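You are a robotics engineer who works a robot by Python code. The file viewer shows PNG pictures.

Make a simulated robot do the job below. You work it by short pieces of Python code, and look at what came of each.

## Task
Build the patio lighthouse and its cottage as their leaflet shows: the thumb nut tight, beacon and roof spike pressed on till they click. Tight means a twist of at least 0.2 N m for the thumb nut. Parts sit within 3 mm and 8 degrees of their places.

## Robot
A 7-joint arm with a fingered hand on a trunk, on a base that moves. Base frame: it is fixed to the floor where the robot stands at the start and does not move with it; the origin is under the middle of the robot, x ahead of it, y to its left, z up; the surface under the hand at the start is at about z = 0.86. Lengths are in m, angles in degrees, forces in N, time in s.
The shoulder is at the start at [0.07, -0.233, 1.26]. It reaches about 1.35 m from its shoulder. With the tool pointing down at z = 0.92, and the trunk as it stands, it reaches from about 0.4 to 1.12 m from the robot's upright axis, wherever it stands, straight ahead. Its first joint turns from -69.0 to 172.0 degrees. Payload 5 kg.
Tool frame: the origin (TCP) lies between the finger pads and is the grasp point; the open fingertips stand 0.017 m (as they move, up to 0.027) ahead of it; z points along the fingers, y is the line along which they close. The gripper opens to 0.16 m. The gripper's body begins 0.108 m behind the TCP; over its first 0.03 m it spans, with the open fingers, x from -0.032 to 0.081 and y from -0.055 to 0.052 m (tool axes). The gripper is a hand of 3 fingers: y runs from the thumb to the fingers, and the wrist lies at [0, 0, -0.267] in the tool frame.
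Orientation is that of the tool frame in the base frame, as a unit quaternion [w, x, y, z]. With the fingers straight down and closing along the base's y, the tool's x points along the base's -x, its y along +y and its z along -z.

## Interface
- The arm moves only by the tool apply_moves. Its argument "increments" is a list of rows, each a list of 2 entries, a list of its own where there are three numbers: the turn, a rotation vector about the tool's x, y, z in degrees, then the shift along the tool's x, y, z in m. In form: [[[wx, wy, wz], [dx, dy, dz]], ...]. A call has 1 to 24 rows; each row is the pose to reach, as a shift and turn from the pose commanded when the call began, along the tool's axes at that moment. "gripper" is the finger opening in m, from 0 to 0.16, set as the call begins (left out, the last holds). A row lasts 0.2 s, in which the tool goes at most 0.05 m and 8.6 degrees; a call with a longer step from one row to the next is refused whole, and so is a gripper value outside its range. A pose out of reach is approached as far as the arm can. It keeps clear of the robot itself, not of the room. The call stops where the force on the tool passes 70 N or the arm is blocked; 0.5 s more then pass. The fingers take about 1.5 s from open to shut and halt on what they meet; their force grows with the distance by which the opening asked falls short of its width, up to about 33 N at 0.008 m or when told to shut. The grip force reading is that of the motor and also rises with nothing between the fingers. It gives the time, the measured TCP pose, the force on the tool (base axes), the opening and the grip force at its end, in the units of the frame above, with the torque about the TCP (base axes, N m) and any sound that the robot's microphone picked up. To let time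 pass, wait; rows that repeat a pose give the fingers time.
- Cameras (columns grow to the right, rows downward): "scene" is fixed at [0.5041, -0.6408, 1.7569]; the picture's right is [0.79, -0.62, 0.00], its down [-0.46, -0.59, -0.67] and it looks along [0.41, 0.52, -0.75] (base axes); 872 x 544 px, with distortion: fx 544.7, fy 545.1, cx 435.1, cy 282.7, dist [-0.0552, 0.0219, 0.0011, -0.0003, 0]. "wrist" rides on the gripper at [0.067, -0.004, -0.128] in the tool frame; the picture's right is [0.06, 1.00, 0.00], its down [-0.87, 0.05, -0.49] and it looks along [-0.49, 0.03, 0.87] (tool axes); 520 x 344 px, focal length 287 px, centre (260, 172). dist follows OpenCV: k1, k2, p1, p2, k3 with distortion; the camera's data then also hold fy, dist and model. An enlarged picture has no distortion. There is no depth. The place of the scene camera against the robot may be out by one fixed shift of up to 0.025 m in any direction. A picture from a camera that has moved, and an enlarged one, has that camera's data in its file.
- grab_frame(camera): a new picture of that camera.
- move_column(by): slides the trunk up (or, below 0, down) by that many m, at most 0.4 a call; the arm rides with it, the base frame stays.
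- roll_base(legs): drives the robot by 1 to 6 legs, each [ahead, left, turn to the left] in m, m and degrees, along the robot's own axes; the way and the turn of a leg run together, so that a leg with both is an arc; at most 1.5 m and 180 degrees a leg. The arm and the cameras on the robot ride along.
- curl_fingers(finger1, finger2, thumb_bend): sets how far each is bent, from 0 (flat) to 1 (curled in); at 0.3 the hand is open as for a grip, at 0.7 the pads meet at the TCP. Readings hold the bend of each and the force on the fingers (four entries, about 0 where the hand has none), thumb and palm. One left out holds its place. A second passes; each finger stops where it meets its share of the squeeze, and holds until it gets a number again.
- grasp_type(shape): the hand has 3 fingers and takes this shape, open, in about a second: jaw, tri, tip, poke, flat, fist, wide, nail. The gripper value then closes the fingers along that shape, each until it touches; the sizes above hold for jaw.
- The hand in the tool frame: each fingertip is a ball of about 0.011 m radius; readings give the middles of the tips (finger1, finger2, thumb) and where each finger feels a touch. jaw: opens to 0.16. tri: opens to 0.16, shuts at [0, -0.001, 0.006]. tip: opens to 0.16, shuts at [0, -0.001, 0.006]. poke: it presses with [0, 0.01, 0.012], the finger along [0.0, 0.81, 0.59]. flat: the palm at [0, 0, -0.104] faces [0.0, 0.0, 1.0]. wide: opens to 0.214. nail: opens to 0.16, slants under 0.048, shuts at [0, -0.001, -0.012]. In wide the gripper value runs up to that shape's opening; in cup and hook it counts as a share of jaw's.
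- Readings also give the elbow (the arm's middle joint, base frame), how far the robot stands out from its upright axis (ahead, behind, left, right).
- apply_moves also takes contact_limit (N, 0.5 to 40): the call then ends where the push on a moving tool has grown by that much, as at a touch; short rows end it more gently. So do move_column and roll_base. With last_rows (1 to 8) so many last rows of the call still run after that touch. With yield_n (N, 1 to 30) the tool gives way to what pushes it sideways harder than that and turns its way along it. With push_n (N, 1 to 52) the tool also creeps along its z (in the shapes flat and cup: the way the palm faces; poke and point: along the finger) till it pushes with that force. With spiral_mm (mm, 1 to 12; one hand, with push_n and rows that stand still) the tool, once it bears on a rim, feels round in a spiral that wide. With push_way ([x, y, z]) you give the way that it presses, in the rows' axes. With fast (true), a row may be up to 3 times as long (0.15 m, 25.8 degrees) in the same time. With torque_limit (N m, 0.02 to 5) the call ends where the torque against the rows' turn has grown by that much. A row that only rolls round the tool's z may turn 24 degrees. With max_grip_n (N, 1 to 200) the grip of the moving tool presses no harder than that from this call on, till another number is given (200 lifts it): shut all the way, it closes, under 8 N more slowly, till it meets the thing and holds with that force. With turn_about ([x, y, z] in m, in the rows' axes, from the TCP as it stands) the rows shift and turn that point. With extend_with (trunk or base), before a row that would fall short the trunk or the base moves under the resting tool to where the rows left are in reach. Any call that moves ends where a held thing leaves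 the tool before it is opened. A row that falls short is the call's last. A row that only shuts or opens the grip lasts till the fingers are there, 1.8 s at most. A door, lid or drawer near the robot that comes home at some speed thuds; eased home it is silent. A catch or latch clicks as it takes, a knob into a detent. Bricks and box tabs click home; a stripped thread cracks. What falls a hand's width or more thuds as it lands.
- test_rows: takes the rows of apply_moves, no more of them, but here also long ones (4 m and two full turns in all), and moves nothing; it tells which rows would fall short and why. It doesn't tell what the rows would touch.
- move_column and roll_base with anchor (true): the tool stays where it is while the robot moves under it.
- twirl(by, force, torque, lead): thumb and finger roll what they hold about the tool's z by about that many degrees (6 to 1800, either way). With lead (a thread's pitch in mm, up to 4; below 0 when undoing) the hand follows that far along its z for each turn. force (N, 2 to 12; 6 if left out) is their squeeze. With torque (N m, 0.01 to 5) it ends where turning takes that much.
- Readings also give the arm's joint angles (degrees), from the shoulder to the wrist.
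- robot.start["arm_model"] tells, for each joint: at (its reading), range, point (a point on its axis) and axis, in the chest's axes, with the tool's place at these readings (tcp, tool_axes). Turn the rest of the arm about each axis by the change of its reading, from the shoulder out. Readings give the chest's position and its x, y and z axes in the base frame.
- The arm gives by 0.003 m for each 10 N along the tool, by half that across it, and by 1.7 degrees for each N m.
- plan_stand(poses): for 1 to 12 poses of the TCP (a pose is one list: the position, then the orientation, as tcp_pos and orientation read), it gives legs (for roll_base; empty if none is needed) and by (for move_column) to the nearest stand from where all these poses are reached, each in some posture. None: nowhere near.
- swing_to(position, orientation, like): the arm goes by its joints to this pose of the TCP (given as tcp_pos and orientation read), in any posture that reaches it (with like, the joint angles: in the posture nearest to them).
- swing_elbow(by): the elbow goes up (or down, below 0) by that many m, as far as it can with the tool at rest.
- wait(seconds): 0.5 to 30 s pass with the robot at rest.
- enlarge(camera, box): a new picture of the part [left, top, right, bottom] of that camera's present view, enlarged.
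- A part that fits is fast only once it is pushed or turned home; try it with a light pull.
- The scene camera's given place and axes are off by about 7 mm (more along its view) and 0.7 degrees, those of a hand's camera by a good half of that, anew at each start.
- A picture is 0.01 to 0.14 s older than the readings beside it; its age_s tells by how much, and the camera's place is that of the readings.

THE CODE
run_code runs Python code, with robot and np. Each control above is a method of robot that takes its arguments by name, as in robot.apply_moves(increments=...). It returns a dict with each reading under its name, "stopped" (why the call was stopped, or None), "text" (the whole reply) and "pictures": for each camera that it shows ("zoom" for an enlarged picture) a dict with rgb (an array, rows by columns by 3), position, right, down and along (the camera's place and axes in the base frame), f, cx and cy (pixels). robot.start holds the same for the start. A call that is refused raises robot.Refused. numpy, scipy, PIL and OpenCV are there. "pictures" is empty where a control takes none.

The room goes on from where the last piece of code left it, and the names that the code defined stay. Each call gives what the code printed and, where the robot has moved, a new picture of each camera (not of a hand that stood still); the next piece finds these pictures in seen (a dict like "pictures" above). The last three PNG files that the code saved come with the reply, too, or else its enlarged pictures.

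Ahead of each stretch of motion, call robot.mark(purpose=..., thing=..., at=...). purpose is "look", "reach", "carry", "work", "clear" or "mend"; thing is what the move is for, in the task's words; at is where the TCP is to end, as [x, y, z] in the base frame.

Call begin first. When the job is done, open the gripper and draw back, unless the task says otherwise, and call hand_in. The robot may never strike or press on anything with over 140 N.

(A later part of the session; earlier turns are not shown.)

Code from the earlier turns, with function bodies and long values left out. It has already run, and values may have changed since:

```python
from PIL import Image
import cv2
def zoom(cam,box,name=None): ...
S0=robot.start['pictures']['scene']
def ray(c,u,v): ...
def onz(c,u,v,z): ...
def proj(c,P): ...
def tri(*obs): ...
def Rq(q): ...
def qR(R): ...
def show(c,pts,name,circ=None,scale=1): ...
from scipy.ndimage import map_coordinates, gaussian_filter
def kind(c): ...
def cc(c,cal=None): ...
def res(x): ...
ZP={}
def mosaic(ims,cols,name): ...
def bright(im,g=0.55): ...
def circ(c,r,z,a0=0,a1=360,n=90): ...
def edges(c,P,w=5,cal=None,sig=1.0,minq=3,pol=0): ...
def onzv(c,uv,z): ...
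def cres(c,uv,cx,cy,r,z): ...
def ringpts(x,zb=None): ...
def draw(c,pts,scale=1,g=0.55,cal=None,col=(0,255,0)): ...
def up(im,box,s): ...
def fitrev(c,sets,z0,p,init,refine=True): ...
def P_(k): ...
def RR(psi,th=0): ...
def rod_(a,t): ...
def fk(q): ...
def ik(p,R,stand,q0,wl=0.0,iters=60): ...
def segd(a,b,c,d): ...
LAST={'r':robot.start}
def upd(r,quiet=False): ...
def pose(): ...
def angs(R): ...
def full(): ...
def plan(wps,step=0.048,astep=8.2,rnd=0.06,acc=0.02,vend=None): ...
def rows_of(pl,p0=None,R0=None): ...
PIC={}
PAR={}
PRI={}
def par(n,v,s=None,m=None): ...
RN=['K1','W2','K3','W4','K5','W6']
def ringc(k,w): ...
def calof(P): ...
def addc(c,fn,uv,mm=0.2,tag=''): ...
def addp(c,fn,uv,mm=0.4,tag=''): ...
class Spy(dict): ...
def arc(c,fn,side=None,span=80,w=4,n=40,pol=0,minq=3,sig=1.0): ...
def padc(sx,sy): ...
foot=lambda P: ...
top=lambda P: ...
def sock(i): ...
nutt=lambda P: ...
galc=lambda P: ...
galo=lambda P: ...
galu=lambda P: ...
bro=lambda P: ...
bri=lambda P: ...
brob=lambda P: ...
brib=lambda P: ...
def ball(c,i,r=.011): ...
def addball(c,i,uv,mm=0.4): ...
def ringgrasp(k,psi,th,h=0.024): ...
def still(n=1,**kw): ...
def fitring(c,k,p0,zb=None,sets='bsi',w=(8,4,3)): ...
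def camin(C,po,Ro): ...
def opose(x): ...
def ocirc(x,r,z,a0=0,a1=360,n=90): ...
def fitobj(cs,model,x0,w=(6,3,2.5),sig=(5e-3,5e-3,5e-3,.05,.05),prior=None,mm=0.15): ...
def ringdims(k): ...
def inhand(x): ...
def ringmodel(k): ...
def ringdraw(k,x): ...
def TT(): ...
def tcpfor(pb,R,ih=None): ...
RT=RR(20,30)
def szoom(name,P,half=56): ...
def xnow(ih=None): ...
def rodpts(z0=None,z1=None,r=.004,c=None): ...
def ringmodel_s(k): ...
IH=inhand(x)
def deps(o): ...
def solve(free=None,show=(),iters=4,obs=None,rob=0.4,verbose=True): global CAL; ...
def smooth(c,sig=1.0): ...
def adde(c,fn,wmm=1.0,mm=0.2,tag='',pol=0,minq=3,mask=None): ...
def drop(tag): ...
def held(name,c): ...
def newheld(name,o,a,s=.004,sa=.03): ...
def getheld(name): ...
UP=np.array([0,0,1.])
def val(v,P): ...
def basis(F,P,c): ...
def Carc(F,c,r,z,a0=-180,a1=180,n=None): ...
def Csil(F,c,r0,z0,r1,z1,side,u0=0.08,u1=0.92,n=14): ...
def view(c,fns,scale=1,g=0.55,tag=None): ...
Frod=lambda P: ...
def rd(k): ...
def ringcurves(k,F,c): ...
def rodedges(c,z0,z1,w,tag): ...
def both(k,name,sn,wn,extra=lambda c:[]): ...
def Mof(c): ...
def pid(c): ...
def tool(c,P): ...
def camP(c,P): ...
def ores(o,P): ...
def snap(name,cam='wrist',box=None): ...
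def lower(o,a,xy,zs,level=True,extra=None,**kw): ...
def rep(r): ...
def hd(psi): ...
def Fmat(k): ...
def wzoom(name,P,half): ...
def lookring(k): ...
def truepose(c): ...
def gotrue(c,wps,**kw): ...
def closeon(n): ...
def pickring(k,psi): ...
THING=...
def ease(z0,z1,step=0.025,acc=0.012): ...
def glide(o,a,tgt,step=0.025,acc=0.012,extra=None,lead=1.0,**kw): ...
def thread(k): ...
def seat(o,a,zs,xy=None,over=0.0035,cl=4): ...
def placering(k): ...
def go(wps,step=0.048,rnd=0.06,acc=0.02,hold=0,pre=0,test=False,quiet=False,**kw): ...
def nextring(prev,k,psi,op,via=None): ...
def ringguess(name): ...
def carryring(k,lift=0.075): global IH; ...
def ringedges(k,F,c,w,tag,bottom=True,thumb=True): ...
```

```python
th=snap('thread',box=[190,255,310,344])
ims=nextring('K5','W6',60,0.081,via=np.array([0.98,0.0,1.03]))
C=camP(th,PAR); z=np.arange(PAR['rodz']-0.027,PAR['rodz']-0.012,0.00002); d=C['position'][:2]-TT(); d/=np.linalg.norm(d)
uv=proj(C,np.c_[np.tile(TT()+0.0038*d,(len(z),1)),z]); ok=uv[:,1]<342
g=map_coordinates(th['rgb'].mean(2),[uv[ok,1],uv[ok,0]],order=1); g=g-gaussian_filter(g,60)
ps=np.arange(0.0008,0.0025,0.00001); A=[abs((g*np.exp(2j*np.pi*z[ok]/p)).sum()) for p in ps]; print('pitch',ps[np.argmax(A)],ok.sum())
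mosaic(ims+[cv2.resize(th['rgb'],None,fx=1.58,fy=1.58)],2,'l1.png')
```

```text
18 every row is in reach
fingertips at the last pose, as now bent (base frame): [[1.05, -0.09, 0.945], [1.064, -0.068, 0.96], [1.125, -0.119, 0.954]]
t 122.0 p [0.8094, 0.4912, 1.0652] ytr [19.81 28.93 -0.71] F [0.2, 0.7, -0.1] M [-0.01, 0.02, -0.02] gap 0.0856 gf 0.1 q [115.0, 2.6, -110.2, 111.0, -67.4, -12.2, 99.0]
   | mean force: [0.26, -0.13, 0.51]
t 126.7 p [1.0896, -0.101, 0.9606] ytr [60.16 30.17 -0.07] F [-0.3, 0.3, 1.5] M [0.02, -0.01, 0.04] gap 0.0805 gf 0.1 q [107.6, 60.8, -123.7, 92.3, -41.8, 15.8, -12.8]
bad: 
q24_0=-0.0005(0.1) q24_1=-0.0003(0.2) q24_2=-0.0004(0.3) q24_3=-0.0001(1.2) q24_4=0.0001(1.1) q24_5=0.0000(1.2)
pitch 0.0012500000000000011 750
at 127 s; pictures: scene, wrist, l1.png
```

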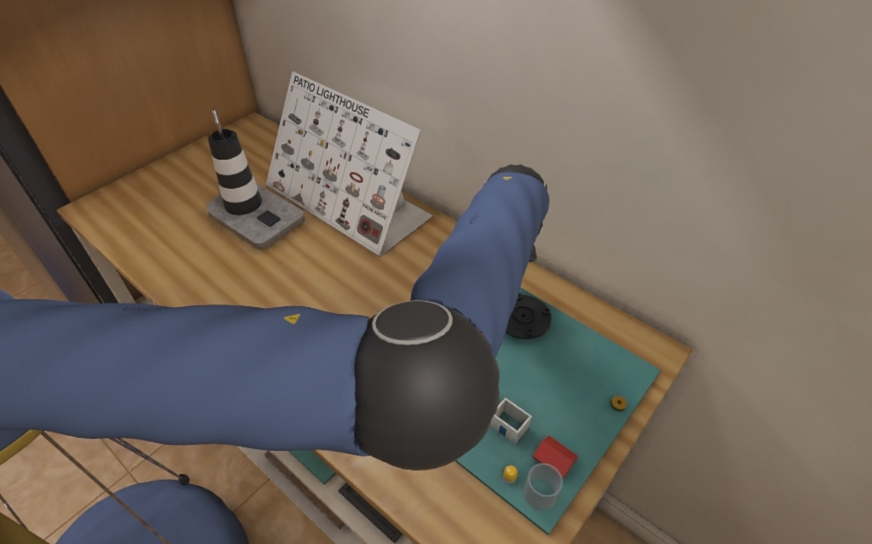

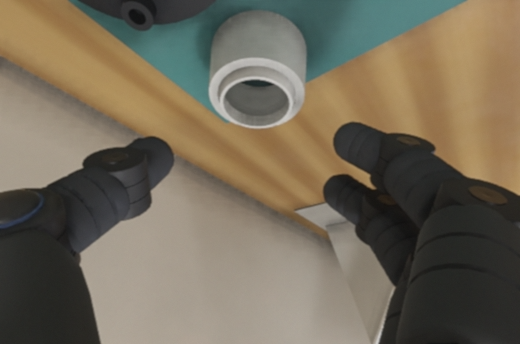

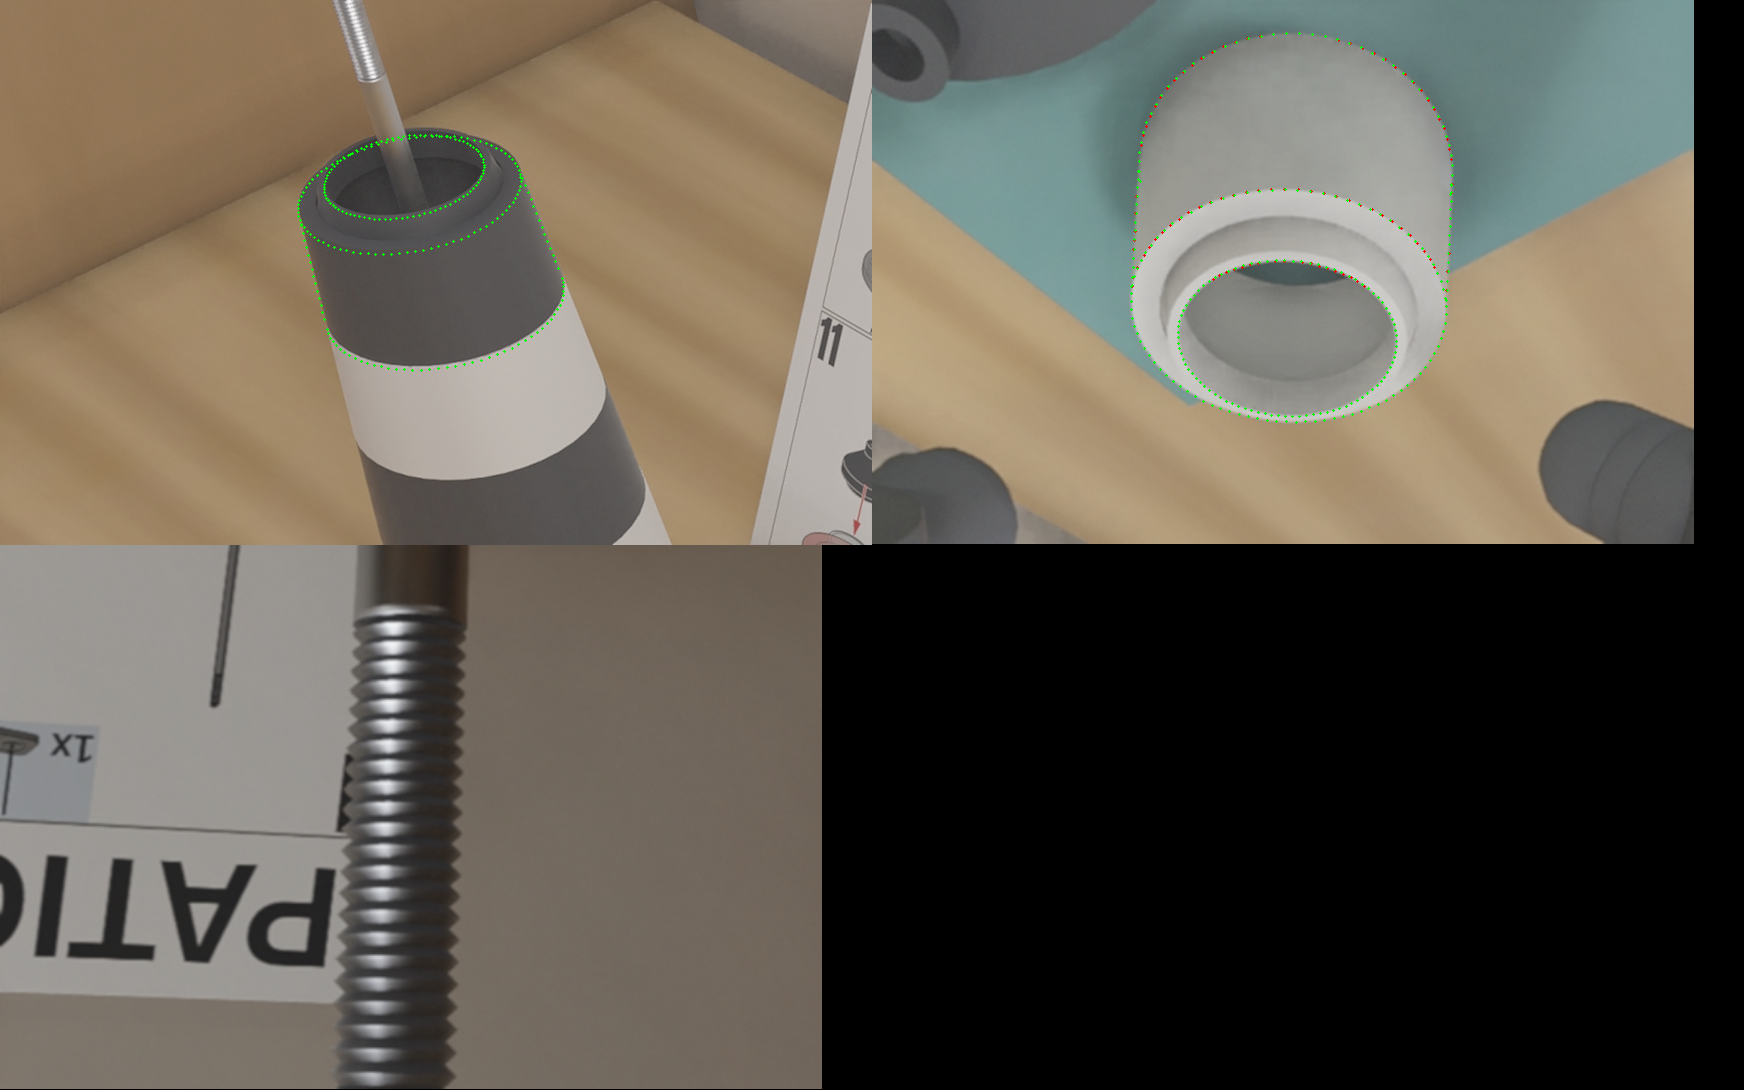

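```python
if pickring('W6',60):
    k='W6'; IH=getheld('h'+k); p,R=pose(); top_=tcpfor([*TT(),PAR['rodz']+0.025],RT)
    robot.mark(purpose='carry',thing=THING[k],at=list(tcpfor([*TT(),PAR['zb']+5*PAR['H']],RT)))
    go([(p+[0,0,0.07],R),(top_+[0.05,-0.25,0.0],None),(top_,RT)],step=0.048,acc=0.022,rnd=0.1)
    c=snap(k+'t',box=[130,0,390,240]); s=szoom(k+'ts',xnow()[:3]+[0,0,.01])
    for w in (2.5,1.0,0.7):
        drop('h'+k)
        for cc_ in (c,s): ringedges(k,held('h'+k,cc_),cc_,w,'h'+k+'t'+kind(cc_)[0]); rodedges(cc_,0.21,0.225,w,'h'+k+'trod')
        solve(free=['h'+k,pid(c)],show=['h'+k] if w<1 else (),verbose=w<1)
    print(held('h'+k,c)(PAR),TT())
    mosaic(both(k,'h'+k,k+'ts',k+'t'),2,'l1.png')
```

```text
t 129.7 p [1.089, -0.1025, 0.8979] ytr [59.86 29.81  0.04] F [0.1, -0.5, -0.6] M [0.0, 0.01, -0.04] gap 0.0805 gf 0.0 q [101.8, 59.7, -123.9, 90.1, -37.3, 14.2, -13.9]
t 131.6 p [1.0887, -0.1022, 0.8978] ytr [59.86 29.81  0.04] F [-0.3, 0.5, 0.1] M [-0.02, 0.01, 0.0] gap 0.0521 gf 15.3 q [101.8, 59.7, -123.9, 90.1, -37.3, 14.2, -13.9]
   | mean force: [0.07, -0.05, 0.01]
   | touch: [[0.0136, 0.0283, 0.0085], [-0.0139, 0.03, 0.0059], [-0.0008, -0.0291, 0.0062]]
t 136.5 p [0.8069, 0.4938, 1.1965] ytr [20.4  29.81 -0.05] F [-0.7, 0.4, 0.2] M [-0.01, -0.01, 0.0] gap 0.0523 gf 15.2 q [123.6, 4.6, -104.0, 110.3, -71.3, -2.3, 96.8]
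   | touch: [[0.0127, 0.0289, 0.0076], [-0.014, 0.0298, 0.0064], [-0.0011, -0.0287, 0.0063]]
bad: 
hW6x=0.0116(0.2) hW6y=-0.0021(0.1) hW6z=0.0268(0.3) hW6a=-0.5081(2.8) hW6b=0.0332(4.2)
(array([0.8099, 0.4931, 1.1668]), array([0.0006, 0.0331, 0.9995])) [0.811  0.4928]
at 137 s; pictures: scene, wrist, l1.png
```

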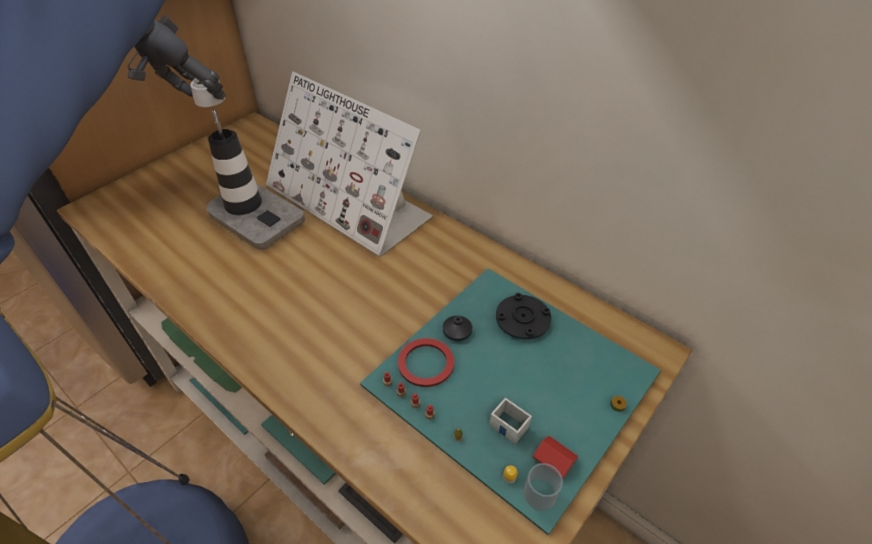

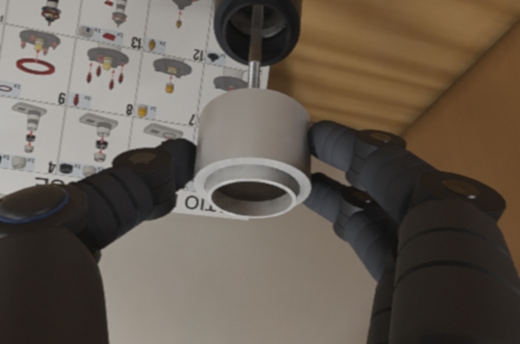

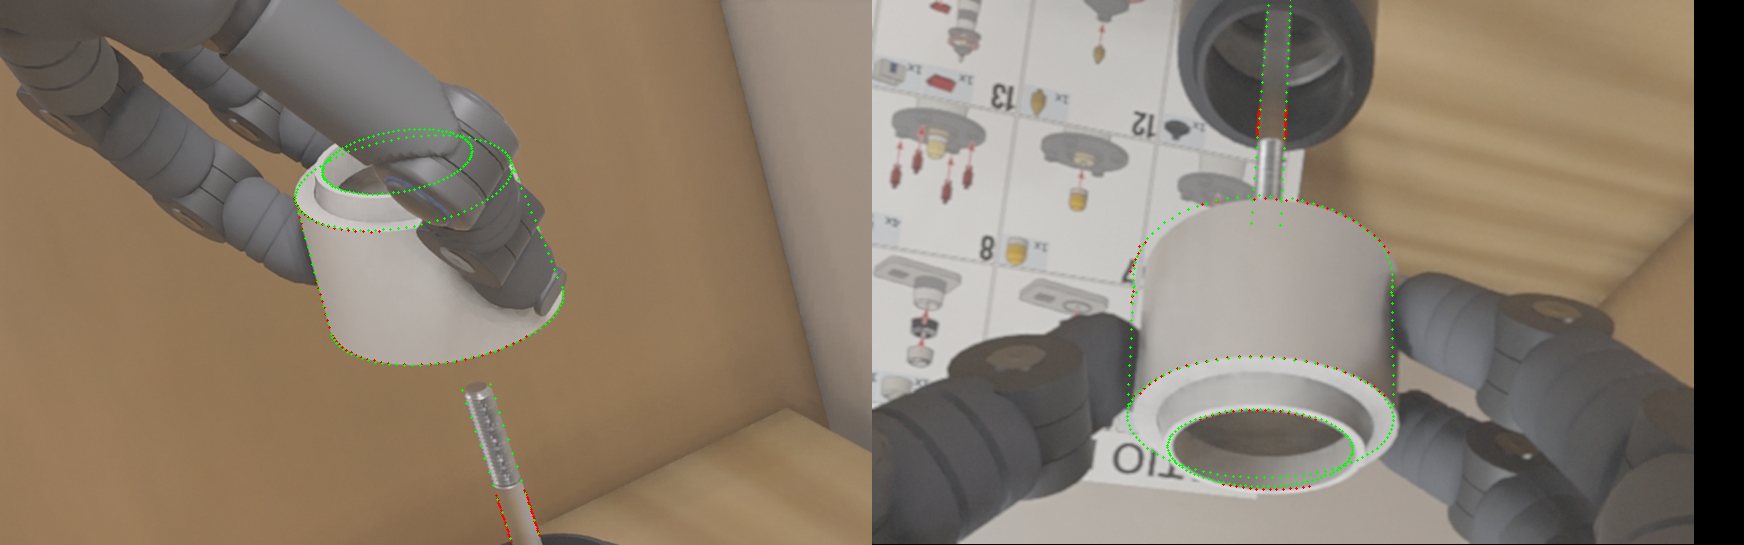

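```python
k='W6'; c=PIC['W6t']; s=PIC['W6ts']
newheld('hW6',[0.0113,-0.001,0.0275],[-0.494,0.005],sa=0.01)
rb,rs,ri,ro,H,HL=rd(k)
for w in (2,1.0,0.7):
    drop('hW6'); F=held('hW6',c)
    ringedges(k,held('hW6',s),s,w,'hW6ts')
    for i,f in enumerate([Carc(F,c,rs,H,-80,80),Carc(F,c,ri,HL,-35,35),Carc(F,c,rb,0,-80,0)]): adde(c,f,w,tag='hW6tw%d'%i)
    for cc_ in (c,s): rodedges(cc_,0.21,0.225,w,'hW6trod')
    solve(free=['hW6',pid(c)],show=['hW6'] if w<1 else (),verbose=w<1)
print(F(PAR))
mosaic(both(k,'h'+k,k+'ts',k+'t'),2,'l2.png')
```

```text
bad: 
hW6x=0.0105(0.2) hW6y=-0.0001(0.3) hW6z=0.0271(0.4) hW6a=-0.4909(4.0) hW6b=0.0046(5.1)
(array([0.8105, 0.4954, 1.1667]), array([-0.0083, -0.0007,  1.    ]))
at 137 s; pictures: l2.png
```

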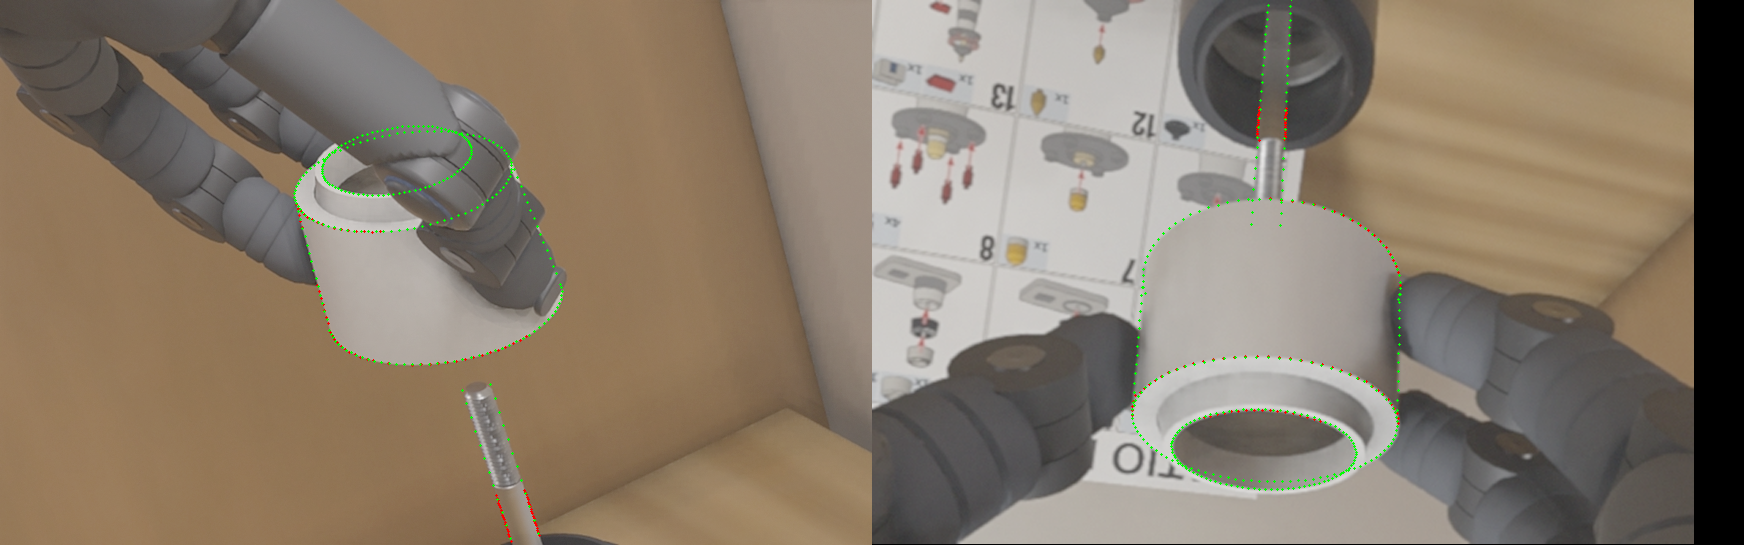

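```python
for k_ in RN: par('t'+k_+'x',0,.0005); par('t'+k_+'y',0,.0005)
def Ftow(k):
    i=RN.index(k); return lambda P:(np.array([P['Tx']+P['t'+k+'x'],P['Ty']+P['t'+k+'y'],P['zb']+i*P['H']]),UP)
def toweredges(c,ks,w,tag,sil=True,span=75):
    for k in ks:
        rb,rs,ri,ro,H,HL=rd(k); F=Ftow(k)
        adde(c,Carc(F,c,rb,0,-span,span),w,tag=tag+k+'b',mm=.3)
        if sil:
            for sd in (1,-1): adde(c,Csil(F,c,rb,0,rs,H,sd,.1,.7,10),w,tag=tag+k+'s',mm=.3)
k='W6'; zs=PAR['zb']+5*PAR['H']+.0005; o,a=held('hW6',PIC['W6t'])(PAR)
glide(o,a,[*TT(),zs+0.014],lead=0.5)
c=snap(k+'l',box=[130,0,390,240]); s=szoom(k+'ls',[*TT(),zs+.02])
for w in (2,1.0,0.7):
    drop('hW6l')
    ringedges(k,held('h'+k,c),c,min(w,1),'hW6lw'); ringedges(k,held('h'+k,s),s,w,'hW6ls'); toweredges(c,['K5','W4'],w,'hW6lt',sil=False)
    solve(free=['h'+k,pid(c),pid(PIC[k+'t'])],show=['h'+k] if w<1 else (),verbose=w<1)
o,a=held('h'+k,c)(PAR); print(o,a,TT(),zs); ims=both(k,'h'+k,k+'ls',k+'l')
if np.linalg.norm(o[:2]-TT())<0.005:
    seat(o,a,zs); szoom(k+'ds',[*TT(),zs+.02]); snap(k+'d',box=[130,0,390,240]); ims+=both(k,'h'+k,k+'ds',k+'d')
mosaic(ims,2,'l1.png')
```

```text
t 138.0 p [0.8076, 0.4903, 1.1166] ytr [20.17 29.57 -0.15] F [0.1, -0.5, 0.7] M [-0.02, -0.01, 0.0] gap 0.0523 gf 14.4 q [119.2, 3.2, -108.3, 111.5, -68.7, -8.4, 98.9]
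   | touch: [[0.0133, 0.0287, 0.0077], [-0.014, 0.0287, 0.0061], [-0.0006, -0.0289, 0.0061]]
bad: hW6lw2:0.36 hW6lw4:0.35 hW6ltK5b:0.46
hW6x=0.0110(0.1) hW6y=-0.0009(0.1) hW6z=0.0273(0.2) hW6a=-0.5007(2.3) hW6b=0.0185(2.9)
[0.8119 0.4908 1.0877] [0.0021 0.0175 0.9998] [0.811  0.4928] 1.0736505564495156
t 140.4 p [0.8079, 0.492, 1.1036] ytr [19.99 29.79 -0.75] F [-0.3, 0.4, 2.3] M [-0.06, -0.02, 0.02] gap 0.0523 gf 15.3 q [118.0, 3.2, -108.7, 111.7, -68.1, -9.9, 99.2]
   | touch: [[0.0131, 0.0293, 0.0087], [-0.0143, 0.0292, 0.0056], [-0.0015, -0.0283, 0.0066]]
   | stopped in row 8: the force on the tool changed by as much as was asked; the commanded pose now lies on the row's line, as far along as the tool got
bottom above its seat: 1.0 mm
at 140 s; pictures: scene, wrist, l1.png
```

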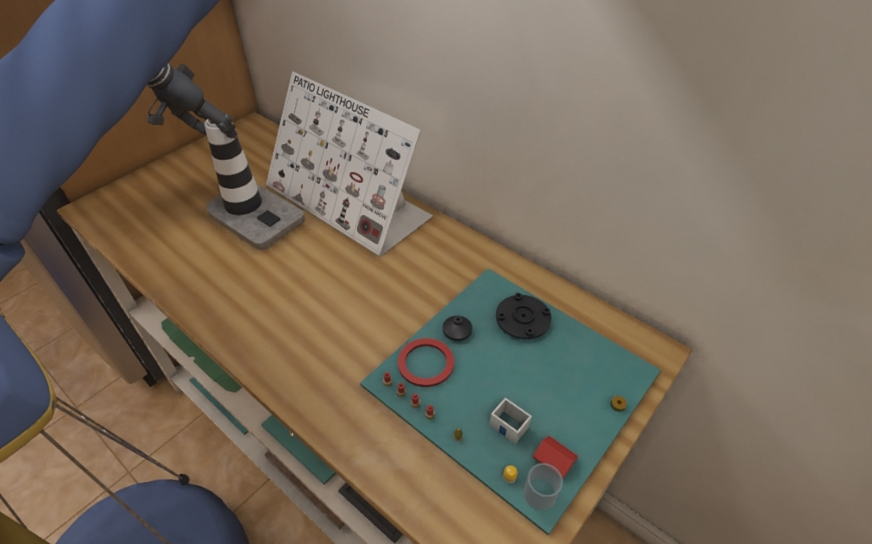

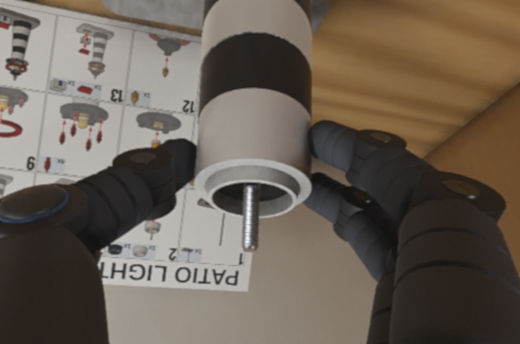

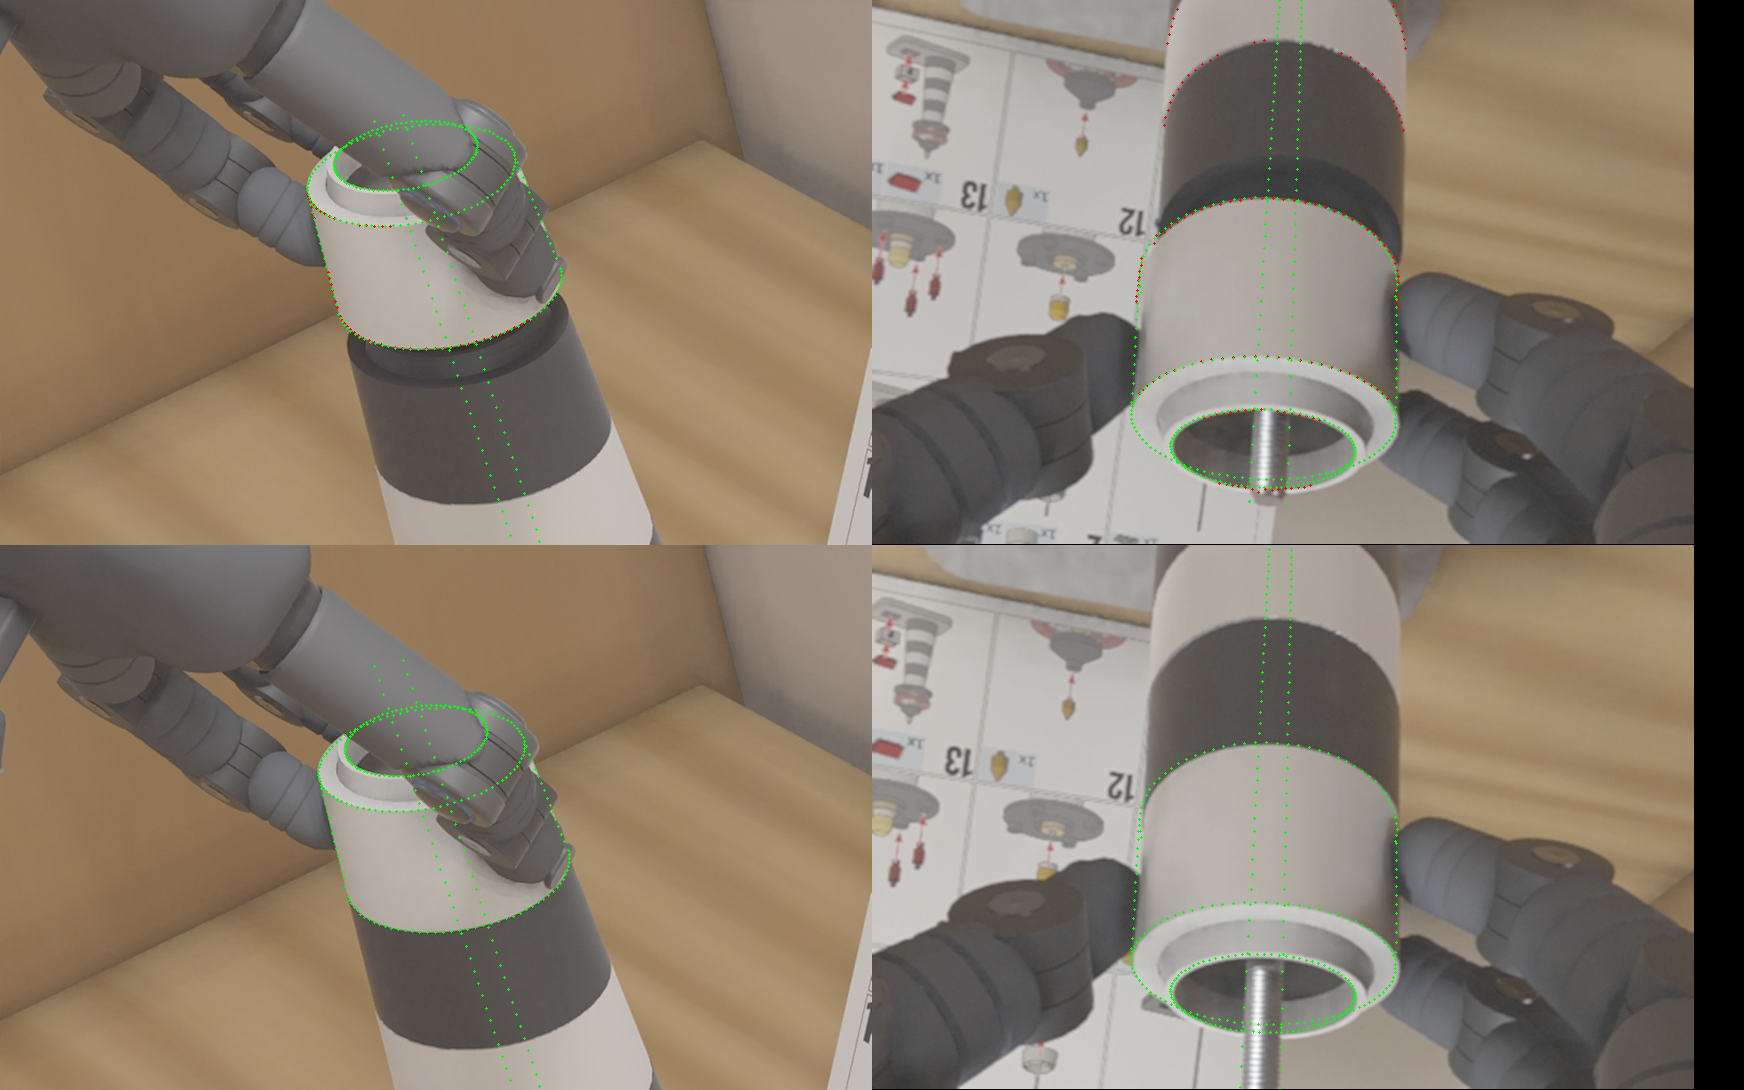

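```python
snap('W6rod',box=[190,170,310,260])
L=[snap('lf%d'%i,'scene',b) for i,b in enumerate([[275,80,375,145],[330,105,430,170],[262,125,362,190],[315,150,415,215],[262,160,352,220],[305,185,405,255]])]
C=cc(S0); zt=0.8635
BL=onz(C,267,186,zt); BR=onz(C,381,254,zt); ex=(BR-BL)/np.linalg.norm(BR-BL)
def f(h): return (onz(C,293,71,h)-BL)@ex
from scipy.optimize import brentq
h=brentq(f,1.0,1.3); TL=onz(C,293,71,h); ey=(TL-BL); Hh=np.linalg.norm(ey); ey/=Hh; Ww=np.linalg.norm(BR-BL); print(BL,BR,TL,Hh,Ww,proj(C,BR+Hh*ey))
sc=4000; U,V=np.meshgrid(np.arange(int(Ww*sc))/sc,Hh-np.arange(int(Hh*sc))/sc); X=BL+U[...,None]*ex+V[...,None]*ey
out=np.zeros(U.shape+(3,),np.uint8); best=np.zeros(U.shape)
for c in L:
    uv=proj(cc(c),X.reshape(-1,3)).reshape(U.shape+(2,)).astype(np.float32)
    m=np.minimum(np.minimum(uv[...,0],871-uv[...,0]),np.minimum(uv[...,1],544-uv[...,1]))
    im=cv2.remap(bright(c['rgb'],.7),uv[...,0],uv[...,1],cv2.INTER_CUBIC); k_=m>best; out[k_]=im[k_]; best[k_]=m[k_]
Image.fromarray(out).save('l1.png'); LEAF=out; print(out.shape)
```

```text
[0.8997 0.5465 0.8635] [0.9881 0.1437 0.8635] [1.0481 0.5791 1.1256] 0.30294104087843277 0.4123900501594306 [421.4512 126.7343]
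(1211, 1649, 3)
at 140 s; pictures: l1.png
```

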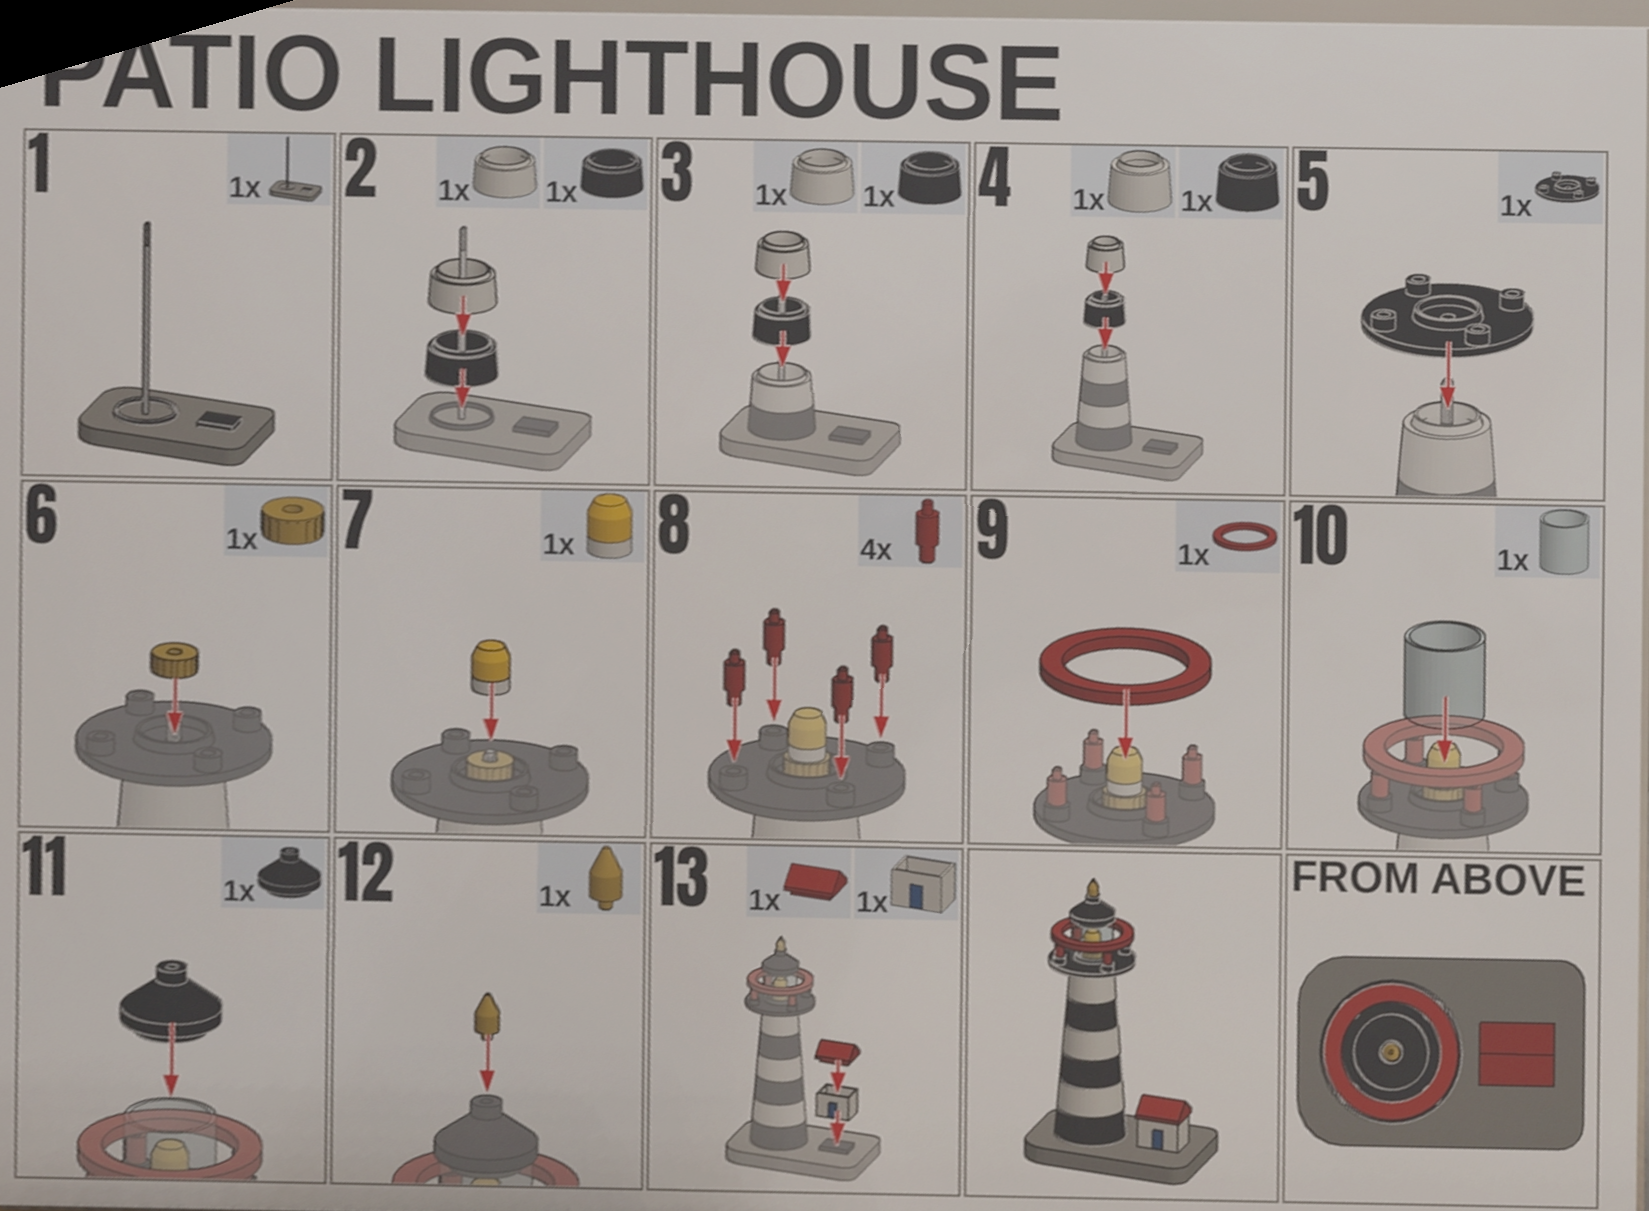

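```python
p,R=pose(); Rg=RR(14.4,0); g=np.array([PAR['galx'],PAR['galy'],PAR['zm']+0.0125+0.006])
wps=[(p-0.06*hd(20)+[0,0,0.07],R,0.04),(g+[-.07,.17,.16],None),(g+[0,0,0.05],Rg)]
go(wps,test=True,rnd=.06,acc=.024)
robot.mark(purpose='clear',thing=THING['W6'],at=list(wps[0][0]))
still(1,gripper=0.082)
robot.mark(purpose='reach',thing='gallery',at=list(g))
go(wps,rnd=.06,acc=.024,gripper=0.136)
c=snap('galh',box=[130,40,390,212]); s=szoom('tow6',[*TT(),1.09]); s2=szoom('tow6b',[*TT(),0.97],80)
par('gir',.0222);par('gii',.020);par('gih',.0058);par('ghr',.0048);par('sockro',.0086)
Fgal=lambda P:(np.array([P['galx'],P['galy'],P['zm']+P['galz']]),UP)
def galcurves(F,c): return [Carc(F,c,'galr',0),Carc(F,c,'galr',lambda P:-P['galt'],-80,80),Carc(F,c,'gir','gih'),Carc(F,c,'gii','gih'),Carc(F,c,'ghr',0,n=30)]
mosaic([view(s,sum([ringcurves(k,Ftow(k),s) for k in ['K5','W6']],[])+[top]),view(c,galcurves(Fgal,c)+[lambda P:[sock(i)(P) for i in range(4)]],scale=1.58,g=.45)],2,'l1.png')
```

```text
21 every row is in reach
fingertips at the last pose, as now bent (base frame): [[1.079, -0.17, 0.93], [1.108, -0.163, 0.93], [1.112, -0.238, 0.931]]
t 141.6 p [0.8076, 0.4924, 1.1032] ytr [19.99 29.79 -0.75] F [-0.2, -0.4, -0.2] M [0.01, -0.03, 0.01] gap 0.0811 gf 0.1 q [117.9, 3.2, -108.7, 111.7, -68.1, -10.0, 99.3]
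   | mean force: [0.19, 0.1, 0.66]
t 146.4 p [1.1042, -0.2035, 0.9371] ytr [14.48  0.5  -0.28] F [-0.3, -0.9, -0.2] M [0.04, 0.01, 0.04] gap 0.1349 gf 0.1 q [106.9, 47.5, -126.8, 74.9, -68.7, 16.8, 23.5]
at 146 s; pictures: scene, wrist, l1.png
```

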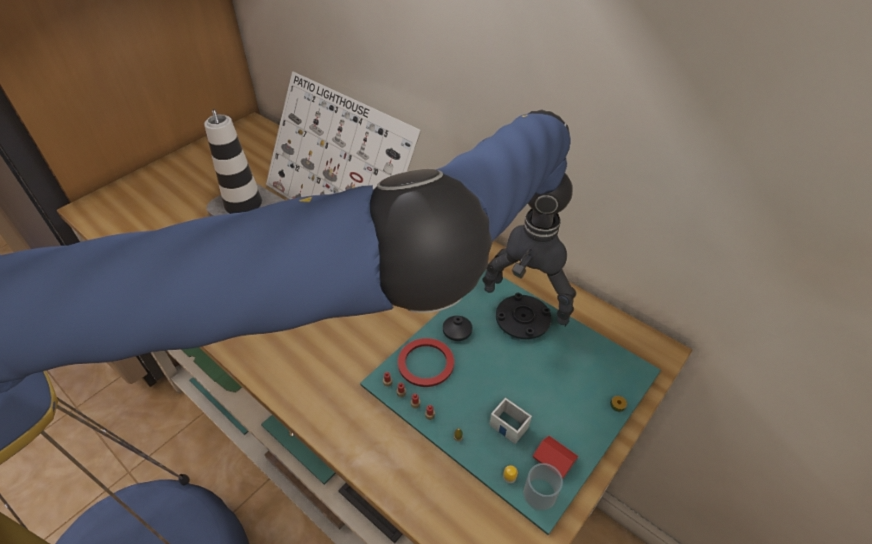

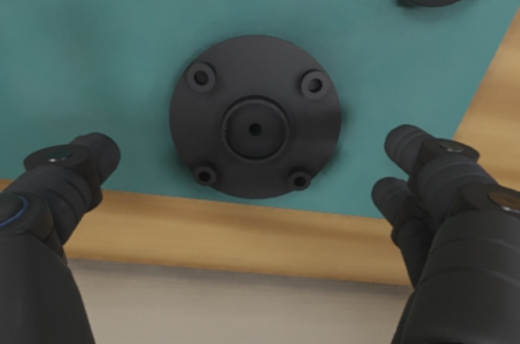

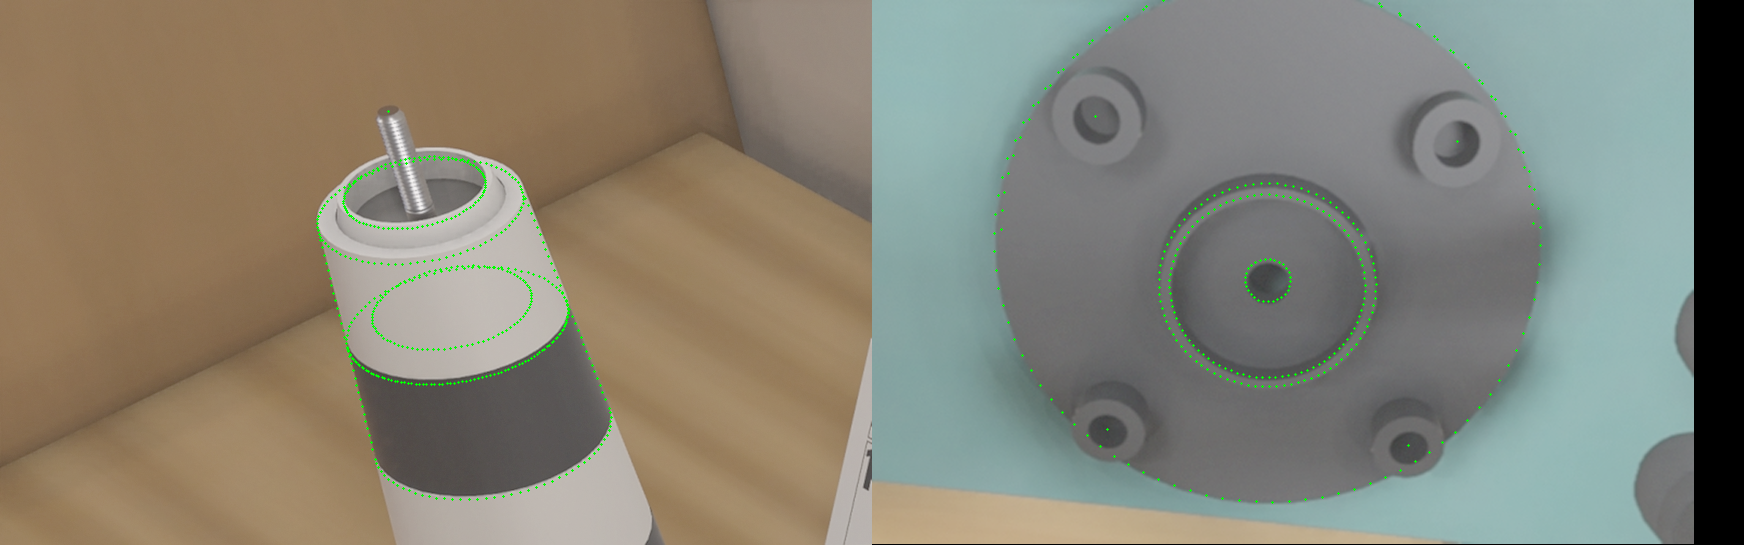

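```python
for k_ in RN: PRI['t'+k_+'x']=(0,.001); PRI['t'+k_+'y']=(0,.001)
def ringfull(k,c,w,tag):
    rb,rs,ri,ro,H,HL=rd(k); F=Ftow(k)
    for i,f in enumerate([Csil(F,c,rb,0,rs,H,1),Csil(F,c,rb,0,rs,H,-1),Carc(F,c,rs,H,-110,110),Carc(F,c,ri,HL,-60,60),Carc(F,c,ro,HL,140,220),Carc(F,c,rb,0,-75,75)]): adde(c,f,w,tag=tag+k+str(i),mm=.25)
def galedges(F,c,w,tag):
    L=[Carc(F,c,'galr',0,60,120),Carc(F,c,'galr',0,-120,-60),Carc(F,c,'galr',0,152,208),Carc(F,c,'ghr',0,n=24),Carc(F,c,'gii','gih'),Carc(F,c,'gir','gih')]
    for i,f in enumerate(L): adde(c,f,w,tag=tag+str(i),minq=2)
def Fsock(i): return lambda P:(np.array(sock(i)(P)),UP)
for w in (2.2,1.0,0.6):
    drop('tw'); drop('mgal')
    for k,n in [('K1','K1fs'),('W2','W2fs'),('K3','K3fs'),('W4','W4fs'),('K5','K5fs'),('W6','tow6')]:
        if k!='K3': ringfull(k,PIC[n],w,'tw')
    toweredges(PIC['tow6'],['K5'],w,'twa')
    for n,ks in [('W2d',['K1','W2']),('K3d',['W2','K3']),('W4d',['K3','W4']),('K5d',['W4','K5']),('W6d',['K5','W6'])]:
        toweredges(PIC[n],ks[1:],w,'twd',sil=False); toweredges(PIC[n],ks[:1],w,'twd')
    for n,z0,z1 in [('W2d',.095,.115),('K3d',.135,.155),('W4d',.17,.19),('K5d',.21,.228)]: rodedges(PIC[n],z0,z1,w,'twrod')
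    galedges(Fgal,PIC['galh'],min(w,.8),'mgal'); galedges(Fgal,ZP['gal'],min(w,.8),'mgals')
    for i in range(4): adde(PIC['galh'],Carc(Fsock(i),PIC['galh'],'sockr',0,n=24),min(w,.8),tag='mgalso')
    solve(verbose=w<1,show=['s','w','T','z','H','ra','rb','t','g','rod','alph','lip'] if w<1 else ())
s=PIC['tow6']; c=PIC['galh']
mosaic([view(s,sum([ringcurves(k,Ftow(k),s) for k in ['W6']],[])+[top]),view(c,galcurves(Fgal,c)+[lambda P:[sock(i)(P) for i in range(4)]],scale=1.58,g=.45)],2,'l1.png')
```

```text
bad: rod:0.48 p1:0.50 p1:0.50 p2:0.37 thumb:0.53 galu:0.50 bring:0.65 bring:0.69 bring:0.68 bring:0.83 bring:0.54 collar:0.38 hK1K1ls1:0.42 hW2tw2:0.58 hW2lw2:0.53 hK3ts3:0.52 hK5tw4:0.40 hK5ts0:0.36 hK5lw3:0.40 hW6lw3:0.35 twdK1s:0.39
s0=0.0064(0.7) w0=0.0045(0.2) s1=0.0027(0.8) w1=-0.0031(0.4) s2=0.0136(0.6) w2=0.0001(0.4) s3=0.0185(0.7) w3=-0.0032(0.8) s4=0.0108(0.6) w4=-0.0015(0.9) s5=0.0046(0.3) w5=-0.0013(0.9) zm=0.8688(0.5) H=0.0380(0.0) lip=0.0061(0.1) ra=0.0469(0.0) rb=0.0030(0.0) Tx=0.8112(0.3) Ty=0.4928(0.3) zb=0.8842(0.5) rodz=1.1425(0.6) galx=1.1028(0.4) galy=-0.2027(0.3) galz=0.0136(0.4) galr=0.0569(0.1) gala=59.2917(101.1) sockR=0.0470(0.1) sockh=0.0091(0.1) sockr=0.0042(0.1) galt=0.0057(0.4) tr=0.0110(0.2) rodr=0.0040(0.0) alpha=0.5340(76.1) alphr=0.0457(297.3) tK1x=0.0000(0.1) tK1y=-0.0000(0.2) tW2x=0.0007(0.1) tW2y=-0.0003(0.2) tK3x=0.0006(0.2) tK3y=-0.0001(0.2) tW4x=-0.0001(0.1) tW4y=-0.0003(0.2) tK5x=0.0005(0.1) tK5y=0.0005(0.2) tW6x=0.0008(0.1) tW6y=0.0012(0.3) gir=0.0220(0.1) gii=0.0199(0.1) gih=0.0060(0.2) ghr=0.0046(0.1)
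at 146 s; pictures: l1.png
```

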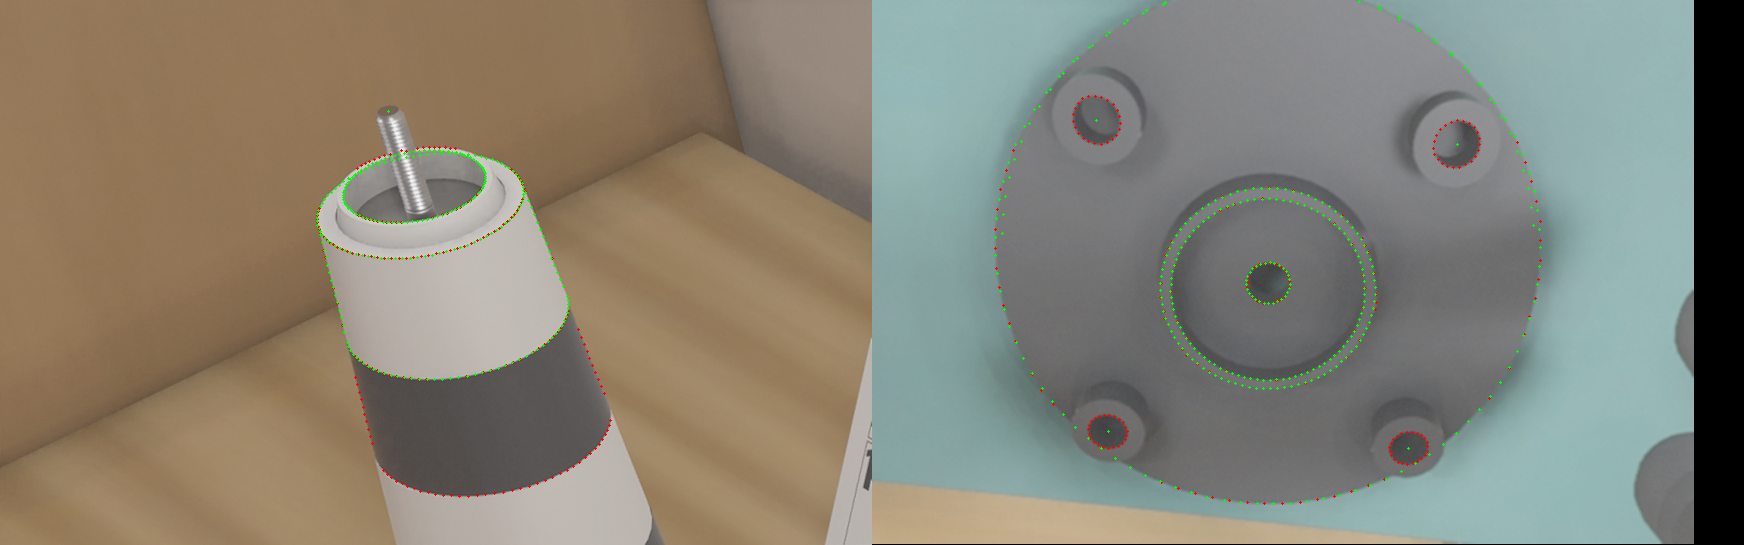

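```python
g=np.array([PAR['galx'],PAR['galy'],PAR['zm']+0.0177]); Rg=RR(14.3,0)
robot.mark(purpose='reach',thing='gallery',at=list(g))
r=gotrue(PIC['galh'],[(np.r_[g[:2],g[2]+.03],Rg),(g,Rg)],step=0.01,rnd=0.01,contact_limit=3)
closeon(12); print(LAST['r']['fingertips'])
c=snap('galg',box=[110,50,410,290])
newheld('hG',[0,-0.002,0.0041],[0,0],sa=.02)
def Fh(name,c): return held(name,c)
for w in (3,1,.6):
    drop('hG'); galedges(held('hG',c),c,w,'hGg'); solve(free=['hG'],show=['hG'] if w<1 else (),verbose=w<1)
mosaic([view(c,galcurves(held('hG',c),c),scale=2,g=.45)],1,'l1.png')
```

```text
t 148.9 p [1.1032, -0.2031, 0.8858] ytr [14.48 -0.48  0.17] F [0.2, 0.2, 1.5] M [0.11, 0.06, -0.07] gap 0.1349 gf 0.1 q [102.7, 46.5, -126.4, 73.0, -66.7, 15.7, 23.4]
   | touch: [[0.011, 0.085, 0.0166], -, -]
t 150.8 p [1.1028, -0.2033, 0.8863] ytr [14.59 -0.36  0.07] F [0.6, -0.4, 2.5] M [0.19, 0.02, 0.02] gap 0.1044 gf 12.3 q [102.6, 46.6, -126.3, 73.0, -66.6, 15.8, 23.4]
   | mean force: [-0.42, 0.75, 1.68]
   | touch: [[0.0117, 0.0587, 0.012], [-0.0166, 0.0602, 0.012], [-0.0009, -0.0582, 0.0048]]
[[0.0152, 0.0612, 0.006], [-0.0149, 0.0619, 0.0059], [0.0002, -0.0681, 0.0052]]
bad: 
hGx=-0.0003(0.1) hGy=-0.0020(0.1) hGz=0.0044(0.2) hGa=0.0071(3.9) hGb=0.0039(4.6)
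at 151 s; pictures: scene, wrist, l1.png
```

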